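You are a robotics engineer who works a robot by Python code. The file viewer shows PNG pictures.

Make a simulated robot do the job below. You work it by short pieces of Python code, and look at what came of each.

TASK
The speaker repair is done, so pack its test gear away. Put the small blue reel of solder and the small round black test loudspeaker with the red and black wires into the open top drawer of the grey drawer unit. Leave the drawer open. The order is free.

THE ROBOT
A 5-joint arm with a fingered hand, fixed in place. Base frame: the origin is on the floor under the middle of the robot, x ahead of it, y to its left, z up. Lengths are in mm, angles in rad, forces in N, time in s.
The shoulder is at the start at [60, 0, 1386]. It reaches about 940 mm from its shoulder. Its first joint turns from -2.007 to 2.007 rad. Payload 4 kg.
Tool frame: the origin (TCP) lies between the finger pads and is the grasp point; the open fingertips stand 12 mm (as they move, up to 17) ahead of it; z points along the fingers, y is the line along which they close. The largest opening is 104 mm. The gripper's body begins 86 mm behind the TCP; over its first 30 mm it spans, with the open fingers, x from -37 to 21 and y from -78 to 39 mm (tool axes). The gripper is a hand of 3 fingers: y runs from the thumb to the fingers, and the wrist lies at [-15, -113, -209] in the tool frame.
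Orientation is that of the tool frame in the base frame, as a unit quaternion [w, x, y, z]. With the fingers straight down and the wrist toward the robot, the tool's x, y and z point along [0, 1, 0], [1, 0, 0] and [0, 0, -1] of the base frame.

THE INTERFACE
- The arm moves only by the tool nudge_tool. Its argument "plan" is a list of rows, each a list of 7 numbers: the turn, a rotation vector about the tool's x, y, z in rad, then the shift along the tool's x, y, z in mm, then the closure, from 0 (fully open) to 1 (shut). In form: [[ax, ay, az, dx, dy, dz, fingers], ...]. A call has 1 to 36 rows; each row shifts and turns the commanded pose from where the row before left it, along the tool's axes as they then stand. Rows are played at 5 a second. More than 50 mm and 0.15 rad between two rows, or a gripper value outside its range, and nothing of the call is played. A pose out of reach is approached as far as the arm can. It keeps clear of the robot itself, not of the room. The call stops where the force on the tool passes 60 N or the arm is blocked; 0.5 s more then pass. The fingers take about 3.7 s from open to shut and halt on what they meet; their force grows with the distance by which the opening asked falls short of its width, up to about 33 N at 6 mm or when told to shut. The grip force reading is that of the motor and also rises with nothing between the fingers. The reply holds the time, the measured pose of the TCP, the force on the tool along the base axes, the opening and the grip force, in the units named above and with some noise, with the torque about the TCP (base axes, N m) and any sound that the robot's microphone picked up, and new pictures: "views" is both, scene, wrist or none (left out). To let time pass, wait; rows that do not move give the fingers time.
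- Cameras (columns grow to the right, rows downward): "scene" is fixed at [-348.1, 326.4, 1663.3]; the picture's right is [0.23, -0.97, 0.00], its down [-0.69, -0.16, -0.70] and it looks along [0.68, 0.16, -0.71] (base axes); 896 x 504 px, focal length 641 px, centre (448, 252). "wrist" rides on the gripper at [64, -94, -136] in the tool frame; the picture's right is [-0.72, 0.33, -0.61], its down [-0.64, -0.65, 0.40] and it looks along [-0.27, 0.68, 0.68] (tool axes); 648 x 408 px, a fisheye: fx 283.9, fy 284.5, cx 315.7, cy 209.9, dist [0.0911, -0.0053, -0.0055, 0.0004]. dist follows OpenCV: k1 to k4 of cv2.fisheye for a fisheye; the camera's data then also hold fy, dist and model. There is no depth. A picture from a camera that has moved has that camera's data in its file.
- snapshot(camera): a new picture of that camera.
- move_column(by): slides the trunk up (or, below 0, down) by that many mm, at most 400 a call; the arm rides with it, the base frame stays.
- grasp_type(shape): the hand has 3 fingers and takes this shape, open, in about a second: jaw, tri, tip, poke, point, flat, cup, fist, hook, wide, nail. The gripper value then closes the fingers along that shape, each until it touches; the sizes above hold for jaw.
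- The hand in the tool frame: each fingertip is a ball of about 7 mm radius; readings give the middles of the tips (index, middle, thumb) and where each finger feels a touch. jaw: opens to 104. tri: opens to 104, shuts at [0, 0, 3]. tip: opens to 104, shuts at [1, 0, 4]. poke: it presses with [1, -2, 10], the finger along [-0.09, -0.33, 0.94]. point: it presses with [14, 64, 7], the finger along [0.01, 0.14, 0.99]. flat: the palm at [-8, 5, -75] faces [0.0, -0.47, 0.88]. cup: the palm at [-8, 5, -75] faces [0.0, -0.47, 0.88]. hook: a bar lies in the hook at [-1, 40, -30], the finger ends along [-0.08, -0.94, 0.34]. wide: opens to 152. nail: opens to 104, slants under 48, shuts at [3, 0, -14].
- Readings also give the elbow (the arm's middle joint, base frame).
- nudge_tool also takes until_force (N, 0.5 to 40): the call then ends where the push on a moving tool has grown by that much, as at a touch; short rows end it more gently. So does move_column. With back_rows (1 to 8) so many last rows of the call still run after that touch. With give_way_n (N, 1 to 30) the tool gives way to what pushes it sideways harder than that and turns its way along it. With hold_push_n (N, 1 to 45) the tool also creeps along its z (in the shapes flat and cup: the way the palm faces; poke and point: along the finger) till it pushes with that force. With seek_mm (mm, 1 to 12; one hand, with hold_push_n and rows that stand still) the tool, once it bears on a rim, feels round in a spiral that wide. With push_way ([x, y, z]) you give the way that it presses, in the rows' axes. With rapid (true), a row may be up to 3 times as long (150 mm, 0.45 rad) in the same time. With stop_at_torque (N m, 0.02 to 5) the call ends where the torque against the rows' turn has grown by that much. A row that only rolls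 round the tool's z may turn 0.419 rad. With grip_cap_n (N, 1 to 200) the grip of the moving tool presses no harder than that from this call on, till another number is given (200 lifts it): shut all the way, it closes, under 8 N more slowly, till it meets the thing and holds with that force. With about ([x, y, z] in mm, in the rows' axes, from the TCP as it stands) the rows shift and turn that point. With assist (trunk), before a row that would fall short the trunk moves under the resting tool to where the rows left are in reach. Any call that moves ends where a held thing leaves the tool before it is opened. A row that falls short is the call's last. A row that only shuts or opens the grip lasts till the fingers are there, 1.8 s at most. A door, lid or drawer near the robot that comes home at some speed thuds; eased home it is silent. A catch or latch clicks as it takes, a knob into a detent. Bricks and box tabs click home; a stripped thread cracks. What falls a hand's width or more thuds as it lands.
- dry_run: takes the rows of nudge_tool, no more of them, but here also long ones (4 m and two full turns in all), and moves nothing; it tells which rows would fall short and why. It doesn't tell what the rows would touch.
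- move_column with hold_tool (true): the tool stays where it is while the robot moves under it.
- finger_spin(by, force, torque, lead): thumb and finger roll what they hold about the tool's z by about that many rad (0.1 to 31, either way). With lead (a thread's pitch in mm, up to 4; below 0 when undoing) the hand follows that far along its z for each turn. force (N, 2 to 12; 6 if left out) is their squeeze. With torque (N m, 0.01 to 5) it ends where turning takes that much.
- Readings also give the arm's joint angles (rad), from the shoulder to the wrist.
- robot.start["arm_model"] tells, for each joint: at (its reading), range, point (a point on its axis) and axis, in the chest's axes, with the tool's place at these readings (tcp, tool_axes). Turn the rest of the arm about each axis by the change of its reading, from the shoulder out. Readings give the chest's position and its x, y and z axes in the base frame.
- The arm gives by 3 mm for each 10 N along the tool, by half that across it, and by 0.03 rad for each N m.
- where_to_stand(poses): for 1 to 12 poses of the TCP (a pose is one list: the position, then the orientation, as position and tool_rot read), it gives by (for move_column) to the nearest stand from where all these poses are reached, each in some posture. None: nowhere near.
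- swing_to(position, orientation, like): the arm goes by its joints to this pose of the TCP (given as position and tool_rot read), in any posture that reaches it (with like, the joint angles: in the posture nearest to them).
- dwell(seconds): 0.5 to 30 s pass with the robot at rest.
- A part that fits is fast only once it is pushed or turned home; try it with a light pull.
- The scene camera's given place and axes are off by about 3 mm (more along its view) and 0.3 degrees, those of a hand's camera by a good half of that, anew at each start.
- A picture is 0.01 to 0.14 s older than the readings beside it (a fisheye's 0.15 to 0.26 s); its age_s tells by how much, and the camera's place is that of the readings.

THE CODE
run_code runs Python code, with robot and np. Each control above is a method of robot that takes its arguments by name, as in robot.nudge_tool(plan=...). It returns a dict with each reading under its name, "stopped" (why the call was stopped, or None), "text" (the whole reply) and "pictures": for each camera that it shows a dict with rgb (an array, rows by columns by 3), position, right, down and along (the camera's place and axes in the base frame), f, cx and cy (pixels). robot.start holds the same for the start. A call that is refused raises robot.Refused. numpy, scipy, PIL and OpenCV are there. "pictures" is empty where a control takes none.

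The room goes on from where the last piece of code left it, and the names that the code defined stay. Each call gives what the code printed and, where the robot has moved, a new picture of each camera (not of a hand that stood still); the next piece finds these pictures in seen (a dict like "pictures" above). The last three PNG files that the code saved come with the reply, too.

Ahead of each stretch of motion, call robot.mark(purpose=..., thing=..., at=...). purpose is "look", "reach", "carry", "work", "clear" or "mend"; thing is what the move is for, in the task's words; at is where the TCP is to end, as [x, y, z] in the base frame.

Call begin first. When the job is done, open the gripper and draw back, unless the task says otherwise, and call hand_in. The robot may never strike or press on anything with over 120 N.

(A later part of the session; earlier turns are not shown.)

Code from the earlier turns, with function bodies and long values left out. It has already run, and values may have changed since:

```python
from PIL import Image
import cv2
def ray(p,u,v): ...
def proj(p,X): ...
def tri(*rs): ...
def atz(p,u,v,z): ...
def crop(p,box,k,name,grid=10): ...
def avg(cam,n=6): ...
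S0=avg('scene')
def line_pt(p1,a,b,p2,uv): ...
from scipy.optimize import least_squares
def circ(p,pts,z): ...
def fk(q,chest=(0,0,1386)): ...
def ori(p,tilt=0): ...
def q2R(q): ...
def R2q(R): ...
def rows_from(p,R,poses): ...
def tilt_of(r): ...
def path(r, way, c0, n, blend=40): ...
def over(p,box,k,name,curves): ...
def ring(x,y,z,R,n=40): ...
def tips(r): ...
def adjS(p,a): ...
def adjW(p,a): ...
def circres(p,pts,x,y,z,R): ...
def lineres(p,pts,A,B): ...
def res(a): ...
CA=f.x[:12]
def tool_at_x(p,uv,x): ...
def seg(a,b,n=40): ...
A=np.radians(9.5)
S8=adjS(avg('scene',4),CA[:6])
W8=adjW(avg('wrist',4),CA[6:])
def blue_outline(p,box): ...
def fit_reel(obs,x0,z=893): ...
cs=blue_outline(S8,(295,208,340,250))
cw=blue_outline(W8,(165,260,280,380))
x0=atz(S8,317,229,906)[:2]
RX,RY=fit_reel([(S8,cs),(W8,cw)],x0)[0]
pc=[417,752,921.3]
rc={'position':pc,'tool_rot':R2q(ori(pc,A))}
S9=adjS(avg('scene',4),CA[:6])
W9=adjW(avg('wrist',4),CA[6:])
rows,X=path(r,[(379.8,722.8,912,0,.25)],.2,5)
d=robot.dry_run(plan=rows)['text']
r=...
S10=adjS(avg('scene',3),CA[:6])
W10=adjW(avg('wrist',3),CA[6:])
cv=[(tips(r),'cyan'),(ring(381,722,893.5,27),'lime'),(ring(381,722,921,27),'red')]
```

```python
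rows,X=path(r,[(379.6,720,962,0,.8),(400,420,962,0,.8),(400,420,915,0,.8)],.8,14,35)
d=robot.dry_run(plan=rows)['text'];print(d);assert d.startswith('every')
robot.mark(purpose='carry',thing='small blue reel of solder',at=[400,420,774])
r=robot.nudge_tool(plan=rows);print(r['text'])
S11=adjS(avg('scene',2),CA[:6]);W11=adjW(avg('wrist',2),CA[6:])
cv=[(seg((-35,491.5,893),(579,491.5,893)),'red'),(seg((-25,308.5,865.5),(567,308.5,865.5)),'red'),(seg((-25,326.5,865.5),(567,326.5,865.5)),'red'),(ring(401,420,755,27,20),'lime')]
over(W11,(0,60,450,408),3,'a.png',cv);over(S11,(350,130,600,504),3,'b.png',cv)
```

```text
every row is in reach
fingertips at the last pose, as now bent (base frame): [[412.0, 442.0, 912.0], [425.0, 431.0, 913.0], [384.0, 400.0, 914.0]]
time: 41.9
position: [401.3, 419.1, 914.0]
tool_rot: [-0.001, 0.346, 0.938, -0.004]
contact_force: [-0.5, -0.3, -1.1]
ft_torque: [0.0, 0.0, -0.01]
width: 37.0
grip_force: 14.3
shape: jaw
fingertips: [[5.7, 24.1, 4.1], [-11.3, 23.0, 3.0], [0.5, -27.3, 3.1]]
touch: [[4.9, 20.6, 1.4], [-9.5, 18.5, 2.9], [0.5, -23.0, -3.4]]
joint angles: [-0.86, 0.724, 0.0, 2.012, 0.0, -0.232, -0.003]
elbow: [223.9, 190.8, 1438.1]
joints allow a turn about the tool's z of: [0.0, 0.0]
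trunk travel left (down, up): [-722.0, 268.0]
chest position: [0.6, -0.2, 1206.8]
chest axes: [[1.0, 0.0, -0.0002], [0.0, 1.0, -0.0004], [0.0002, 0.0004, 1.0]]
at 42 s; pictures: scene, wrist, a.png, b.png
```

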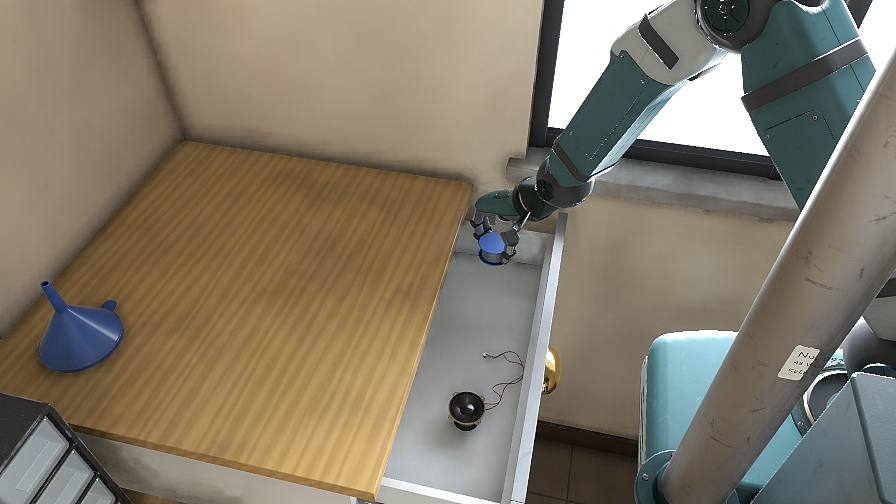

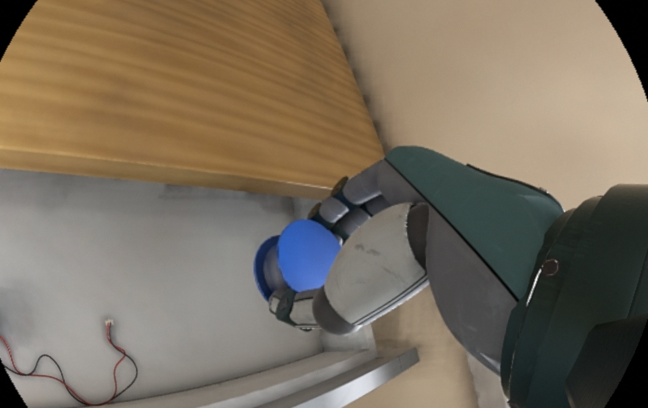

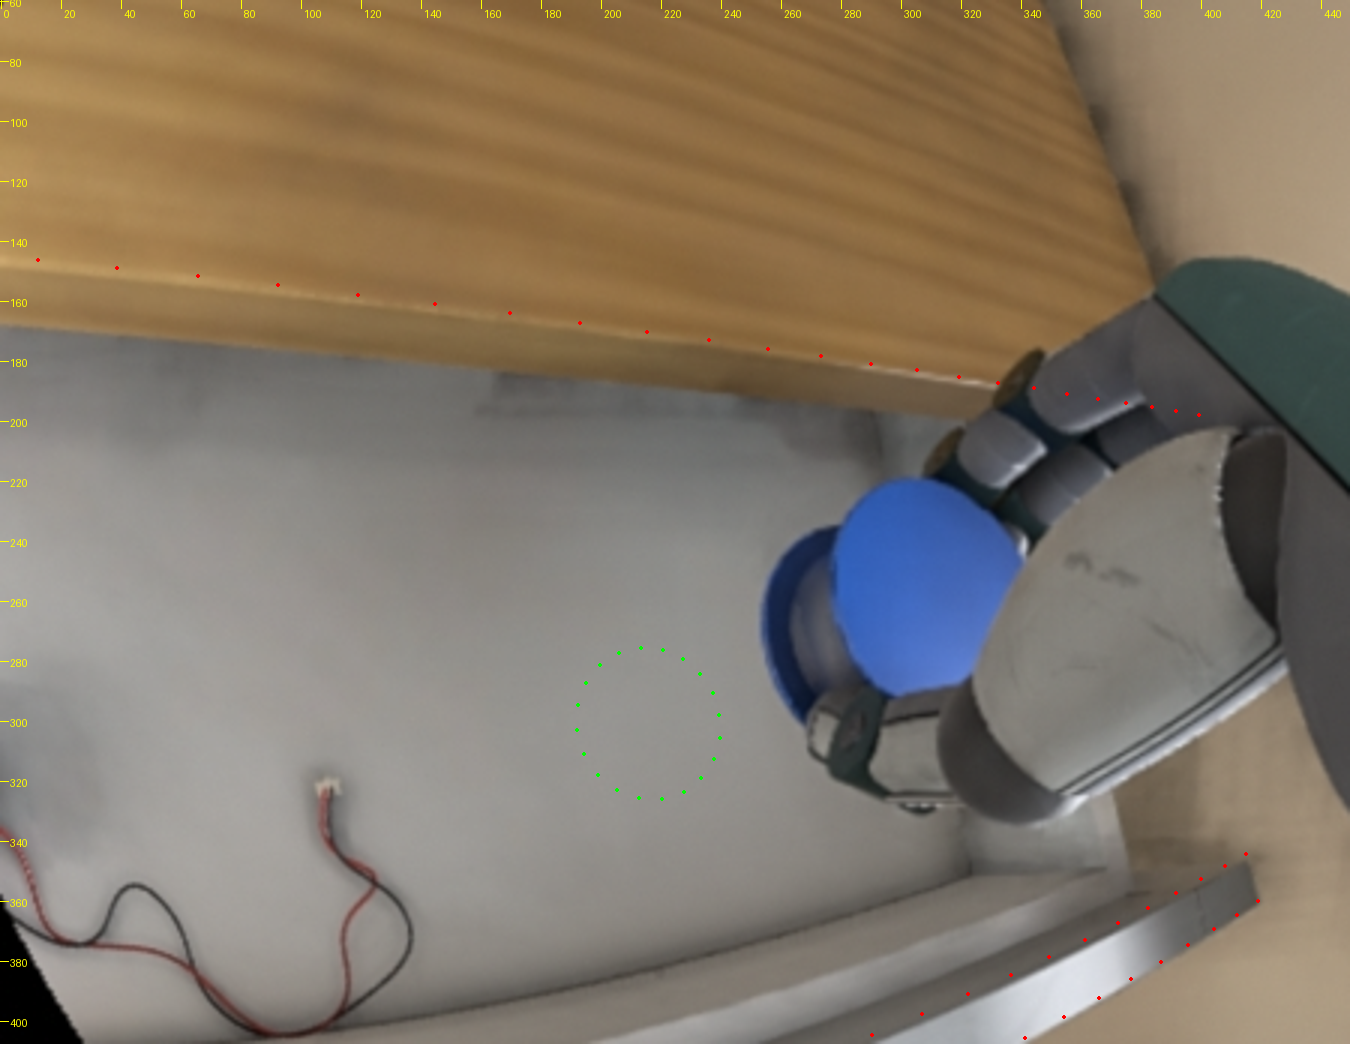

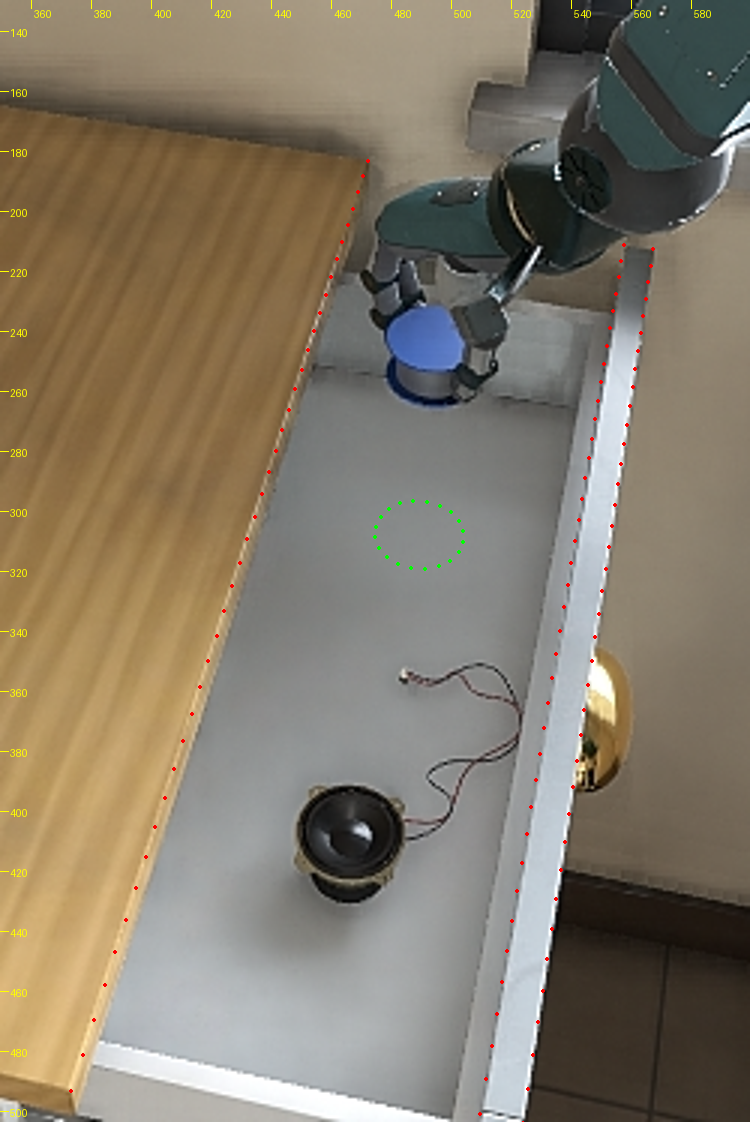

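```python
rows,X=path(r,[(400,422,788,0,.8)],.8,7)
d=robot.dry_run(plan=rows)['text'];print(d);assert d.startswith('every')
robot.mark(purpose='carry',thing='small blue reel of solder',at=[400,422,773])
r=robot.nudge_tool(plan=rows);print(r['text'])
assert np.linalg.norm(r['contact_force'])<4
r=robot.nudge_tool(plan=[[0,0,0,0,0,4,.8]]*2+[[0,0,0,0,0,2,.8]]*8,until_force=3);print(r['text'])
```

```text
every row is in reach
fingertips at the last pose, as now bent (base frame): [[410.0, 446.0, 786.0], [423.0, 434.0, 787.0], [381.0, 404.0, 787.0]]
time: 43.8
position: [397.8, 425.1, 790.9]
tool_rot: [-0.001, 0.346, 0.938, -0.001]
contact_force: [-0.2, -1.1, -1.0]
ft_torque: [0.03, 0.03, -0.04]
width: 37.0
grip_force: 13.9
shape: jaw
fingertips: [[5.7, 24.1, 4.1], [-11.3, 23.0, 3.0], [0.5, -27.3, 3.1]]
touch: [[5.1, 21.7, 1.0], [-8.6, 18.4, 2.6], [1.1, -23.0, -2.7]]
joint angles: [-0.867, 1.068, 0.0, 1.855, 0.0, -0.426, 0.005]
elbow: [261.8, 240.1, 1338.3]
joints allow a turn about the tool's z of: [0.0, 0.0]
trunk travel left (down, up): [-722.0, 268.0]
chest position: [0.5, -0.3, 1206.9]
chest axes: [[1.0, 0.0, -0.0001], [0.0, 1.0, -0.0002], [0.0001, 0.0002, 1.0]]
time: 45.6
position: [398.2, 424.8, 776.2]
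tool_rot: [0.0, 0.346, 0.938, 0.0]
contact_force: [-0.4, 0.0, 0.0]
ft_torque: [0.05, -0.05, 0.02]
width: 37.1
grip_force: 14.1
shape: jaw
fingertips: [[5.7, 24.1, 4.1], [-11.3, 23.0, 3.0], [0.5, -27.3, 3.1]]
touch: [[5.3, 21.0, 2.3], [-9.7, 17.5, 3.1], [1.5, -24.3, -3.2]]
joint angles: [-0.867, 1.105, 0.0, 1.831, 0.0, -0.438, 0.005]
elbow: [266.9, 243.3, 1327.7]
joints allow a turn about the tool's z of: [0.0, 0.0]
trunk travel left (down, up): [-720.0, 270.0]
chest position: [0.4, -0.4, 1206.8]
chest axes: [[1.0, 0.0, 0.0], [0.0, 1.0, -0.0002], [0.0, 0.0002, 1.0]]
stopped in row 7: the force on the tool changed by as much as was asked; the commanded pose now lies on the row's line, as far along as the tool got
at 46 s; pictures: scene, wrist
```

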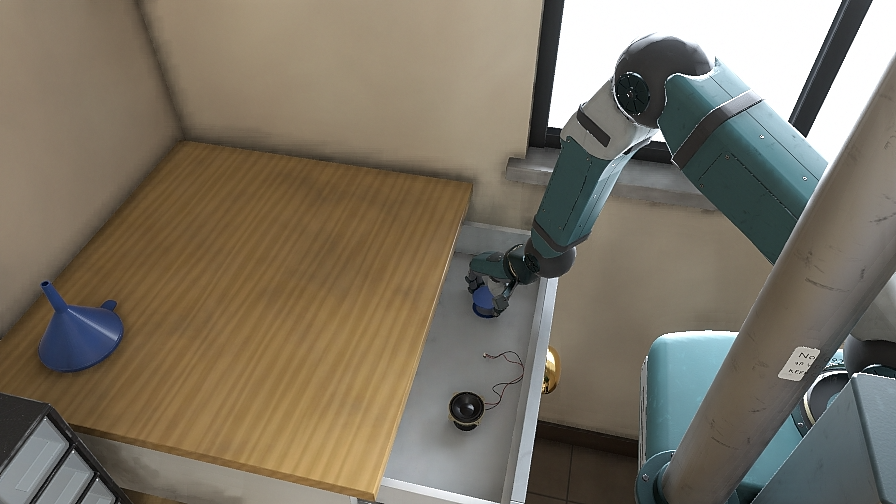

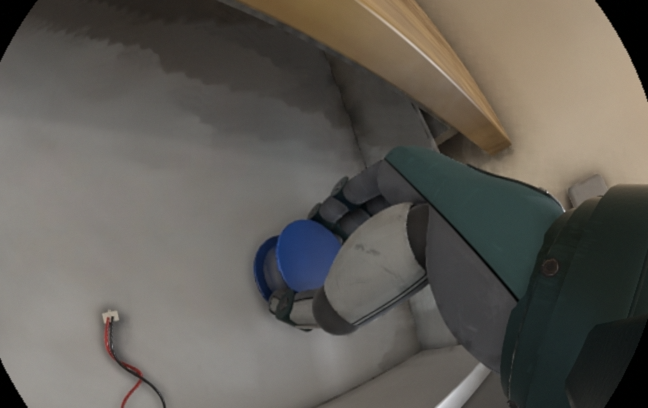

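```python
robot.mark(purpose='clear',thing='small blue reel of solder',at=[385,405,1010])
r=robot.nudge_tool(plan=[[0,0,0,0,0,0,.27]]);print(r['text'])
assert r['width']>70
rows,X=path(r,[(398,424.5,815,0,.27),(385,405,1010,0,.27)],.27,9,20)
d=robot.dry_run(plan=rows)['text'];print(d);assert d.startswith('every')
r=robot.nudge_tool(plan=rows);print(r['text'])
S12=adjS(avg('scene',3),CA[:6]);W12=adjW(avg('wrist',3),CA[6:])
over(W12,(0,120,420,408),3,'a.png',cv[:3]);over(S12,(350,130,600,504),3,'b.png',cv[:3])
Image.blend(Image.fromarray(S0['rgb']),Image.fromarray(S12['rgb']),.5).save('c.png')
```

```text
time: 47.0
position: [398.2, 425.1, 776.0]
tool_rot: [-0.002, 0.346, 0.938, -0.001]
contact_force: [0.2, -0.4, -0.8]
mean force: [0.05, 0.08, -0.01]
ft_torque: [-0.02, 0.0, 0.03]
width: 77.5
grip_force: 0.1
shape: jaw
fingertips: [[5.9, 44.6, 3.9], [-10.1, 45.4, 3.8], [-0.5, -45.7, 3.0]]
joint angles: [-0.869, 1.105, 0.0, 1.829, 0.0, -0.436, 0.005]
elbow: [265.1, 246.2, 1322.6]
joints allow a turn about the tool's z of: [0.0, 0.0]
trunk travel left (down, up): [-720.0, 270.0]
chest position: [0.4, -0.3, 1206.8]
chest axes: [[1.0, 0.0, 0.0], [0.0, 1.0, -0.0002], [0.0, 0.0002, 1.0]]
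every row is in reach
fingertips at the last pose, as now bent (base frame): [[410.0, 441.0, 1007.0], [423.0, 430.0, 1007.0], [356.0, 368.0, 1007.0]]
time: 49.3
position: [387.0, 404.7, 1010.8]
tool_rot: [0.003, 0.345, 0.939, 0.0]
contact_force: [-0.1, 0.0, -0.6]
ft_torque: [0.0, 0.01, -0.02]
width: 77.6
grip_force: 0.1
shape: jaw
fingertips: [[5.9, 44.6, 3.9], [-10.1, 45.4, 3.8], [-0.5, -45.7, 3.0]]
joint angles: [-0.862, 0.445, 0.0, 2.121, 0.0, -0.072, -0.007]
elbow: [177.7, 134.5, 1497.6]
joints allow a turn about the tool's z of: [0.0, 0.0]
trunk travel left (down, up): [-720.0, 270.0]
chest position: [0.5, -0.3, 1206.8]
chest axes: [[1.0, 0.0, 0.0], [0.0, 1.0, -0.0002], [0.0, 0.0002, 1.0]]
at 49 s; pictures: scene, wrist, a.png, b.png, c.png
```

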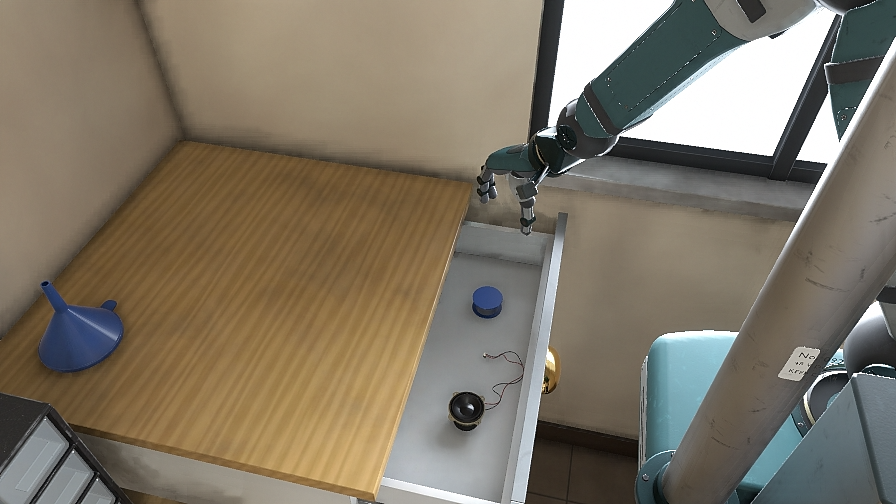

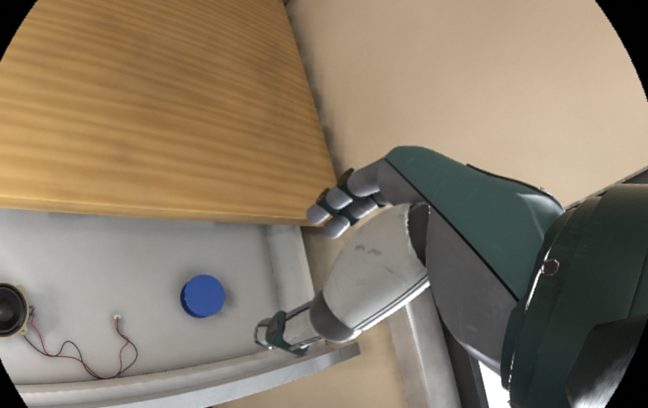

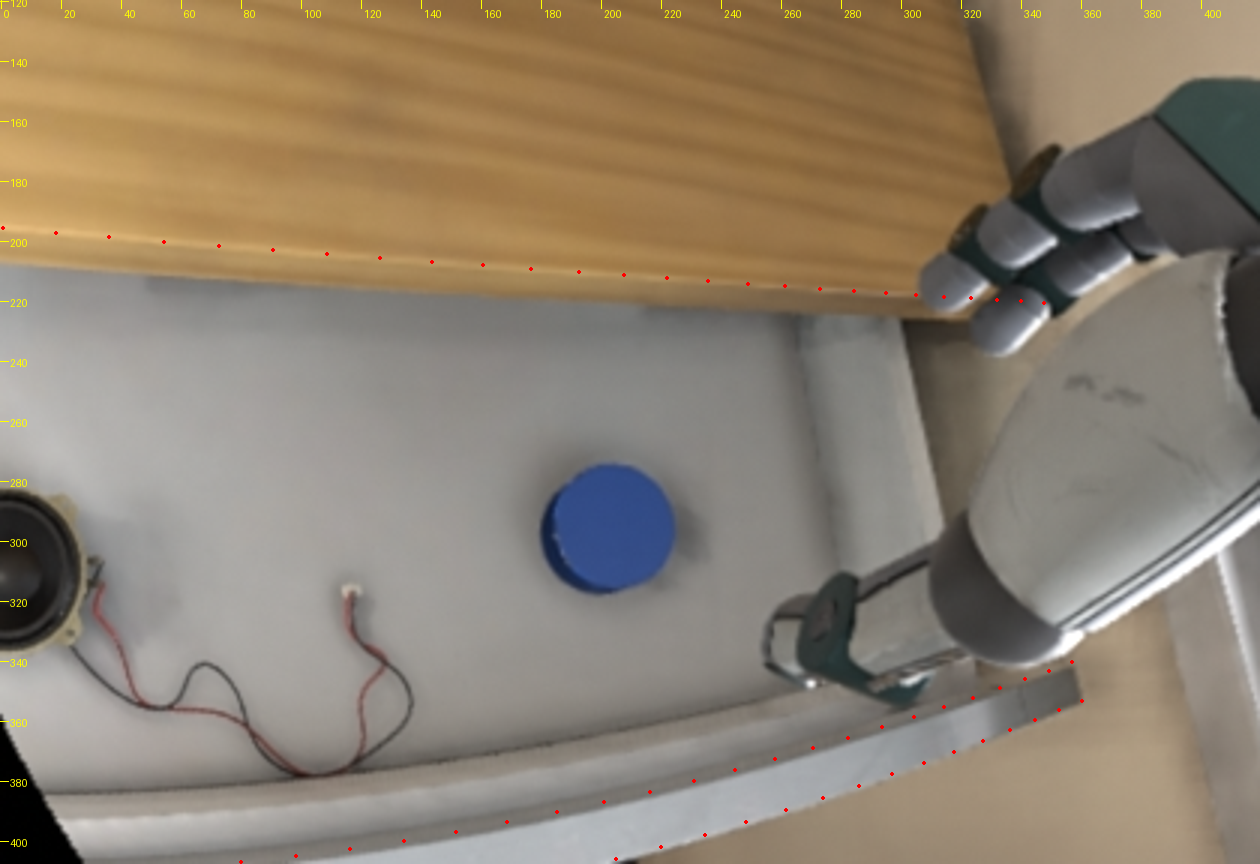

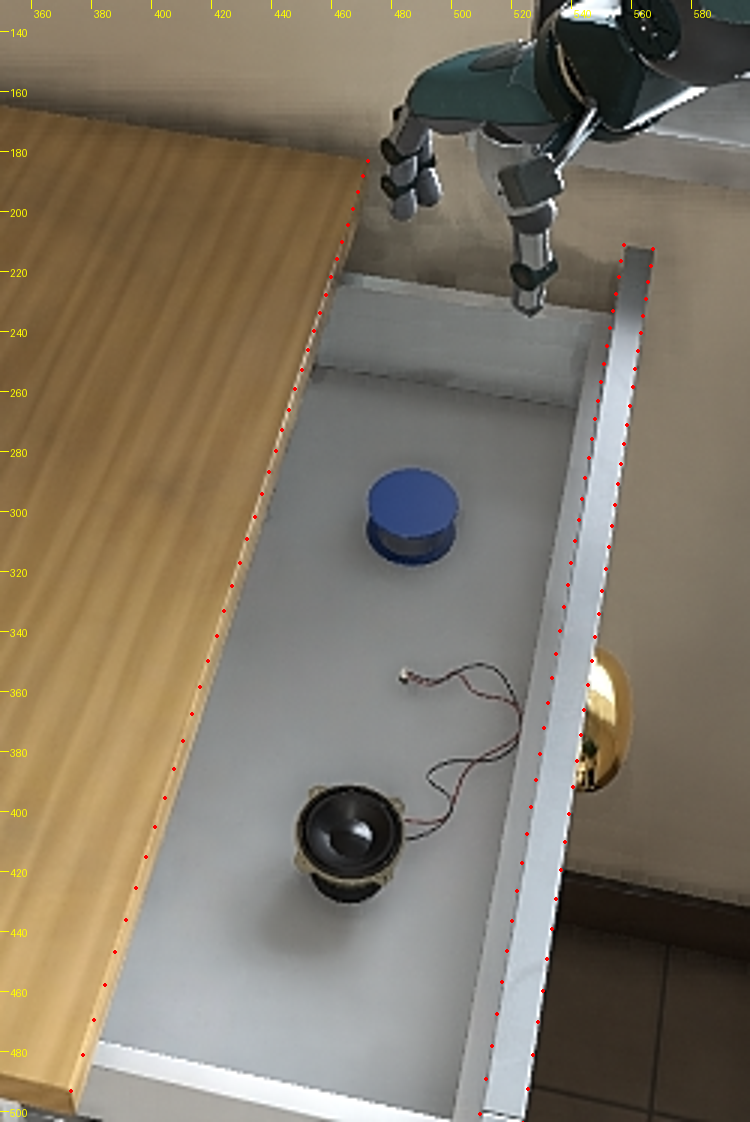

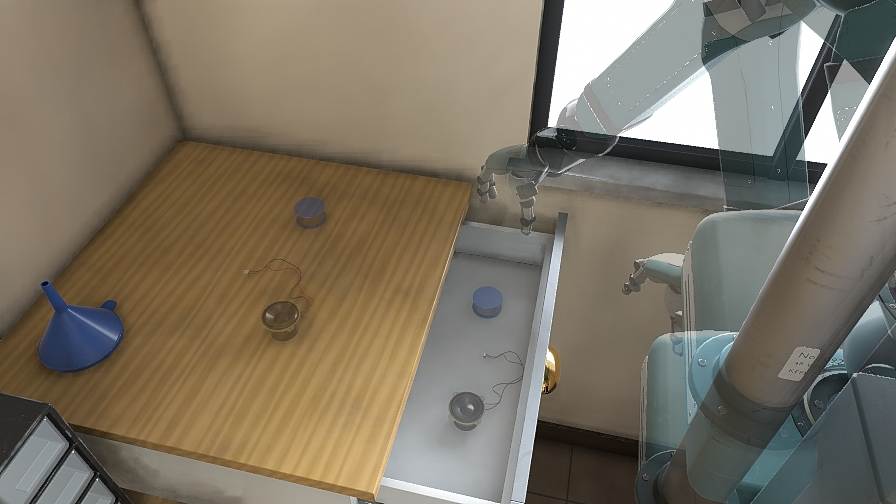

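Request:
hand_in()

```text
Handed in.
```

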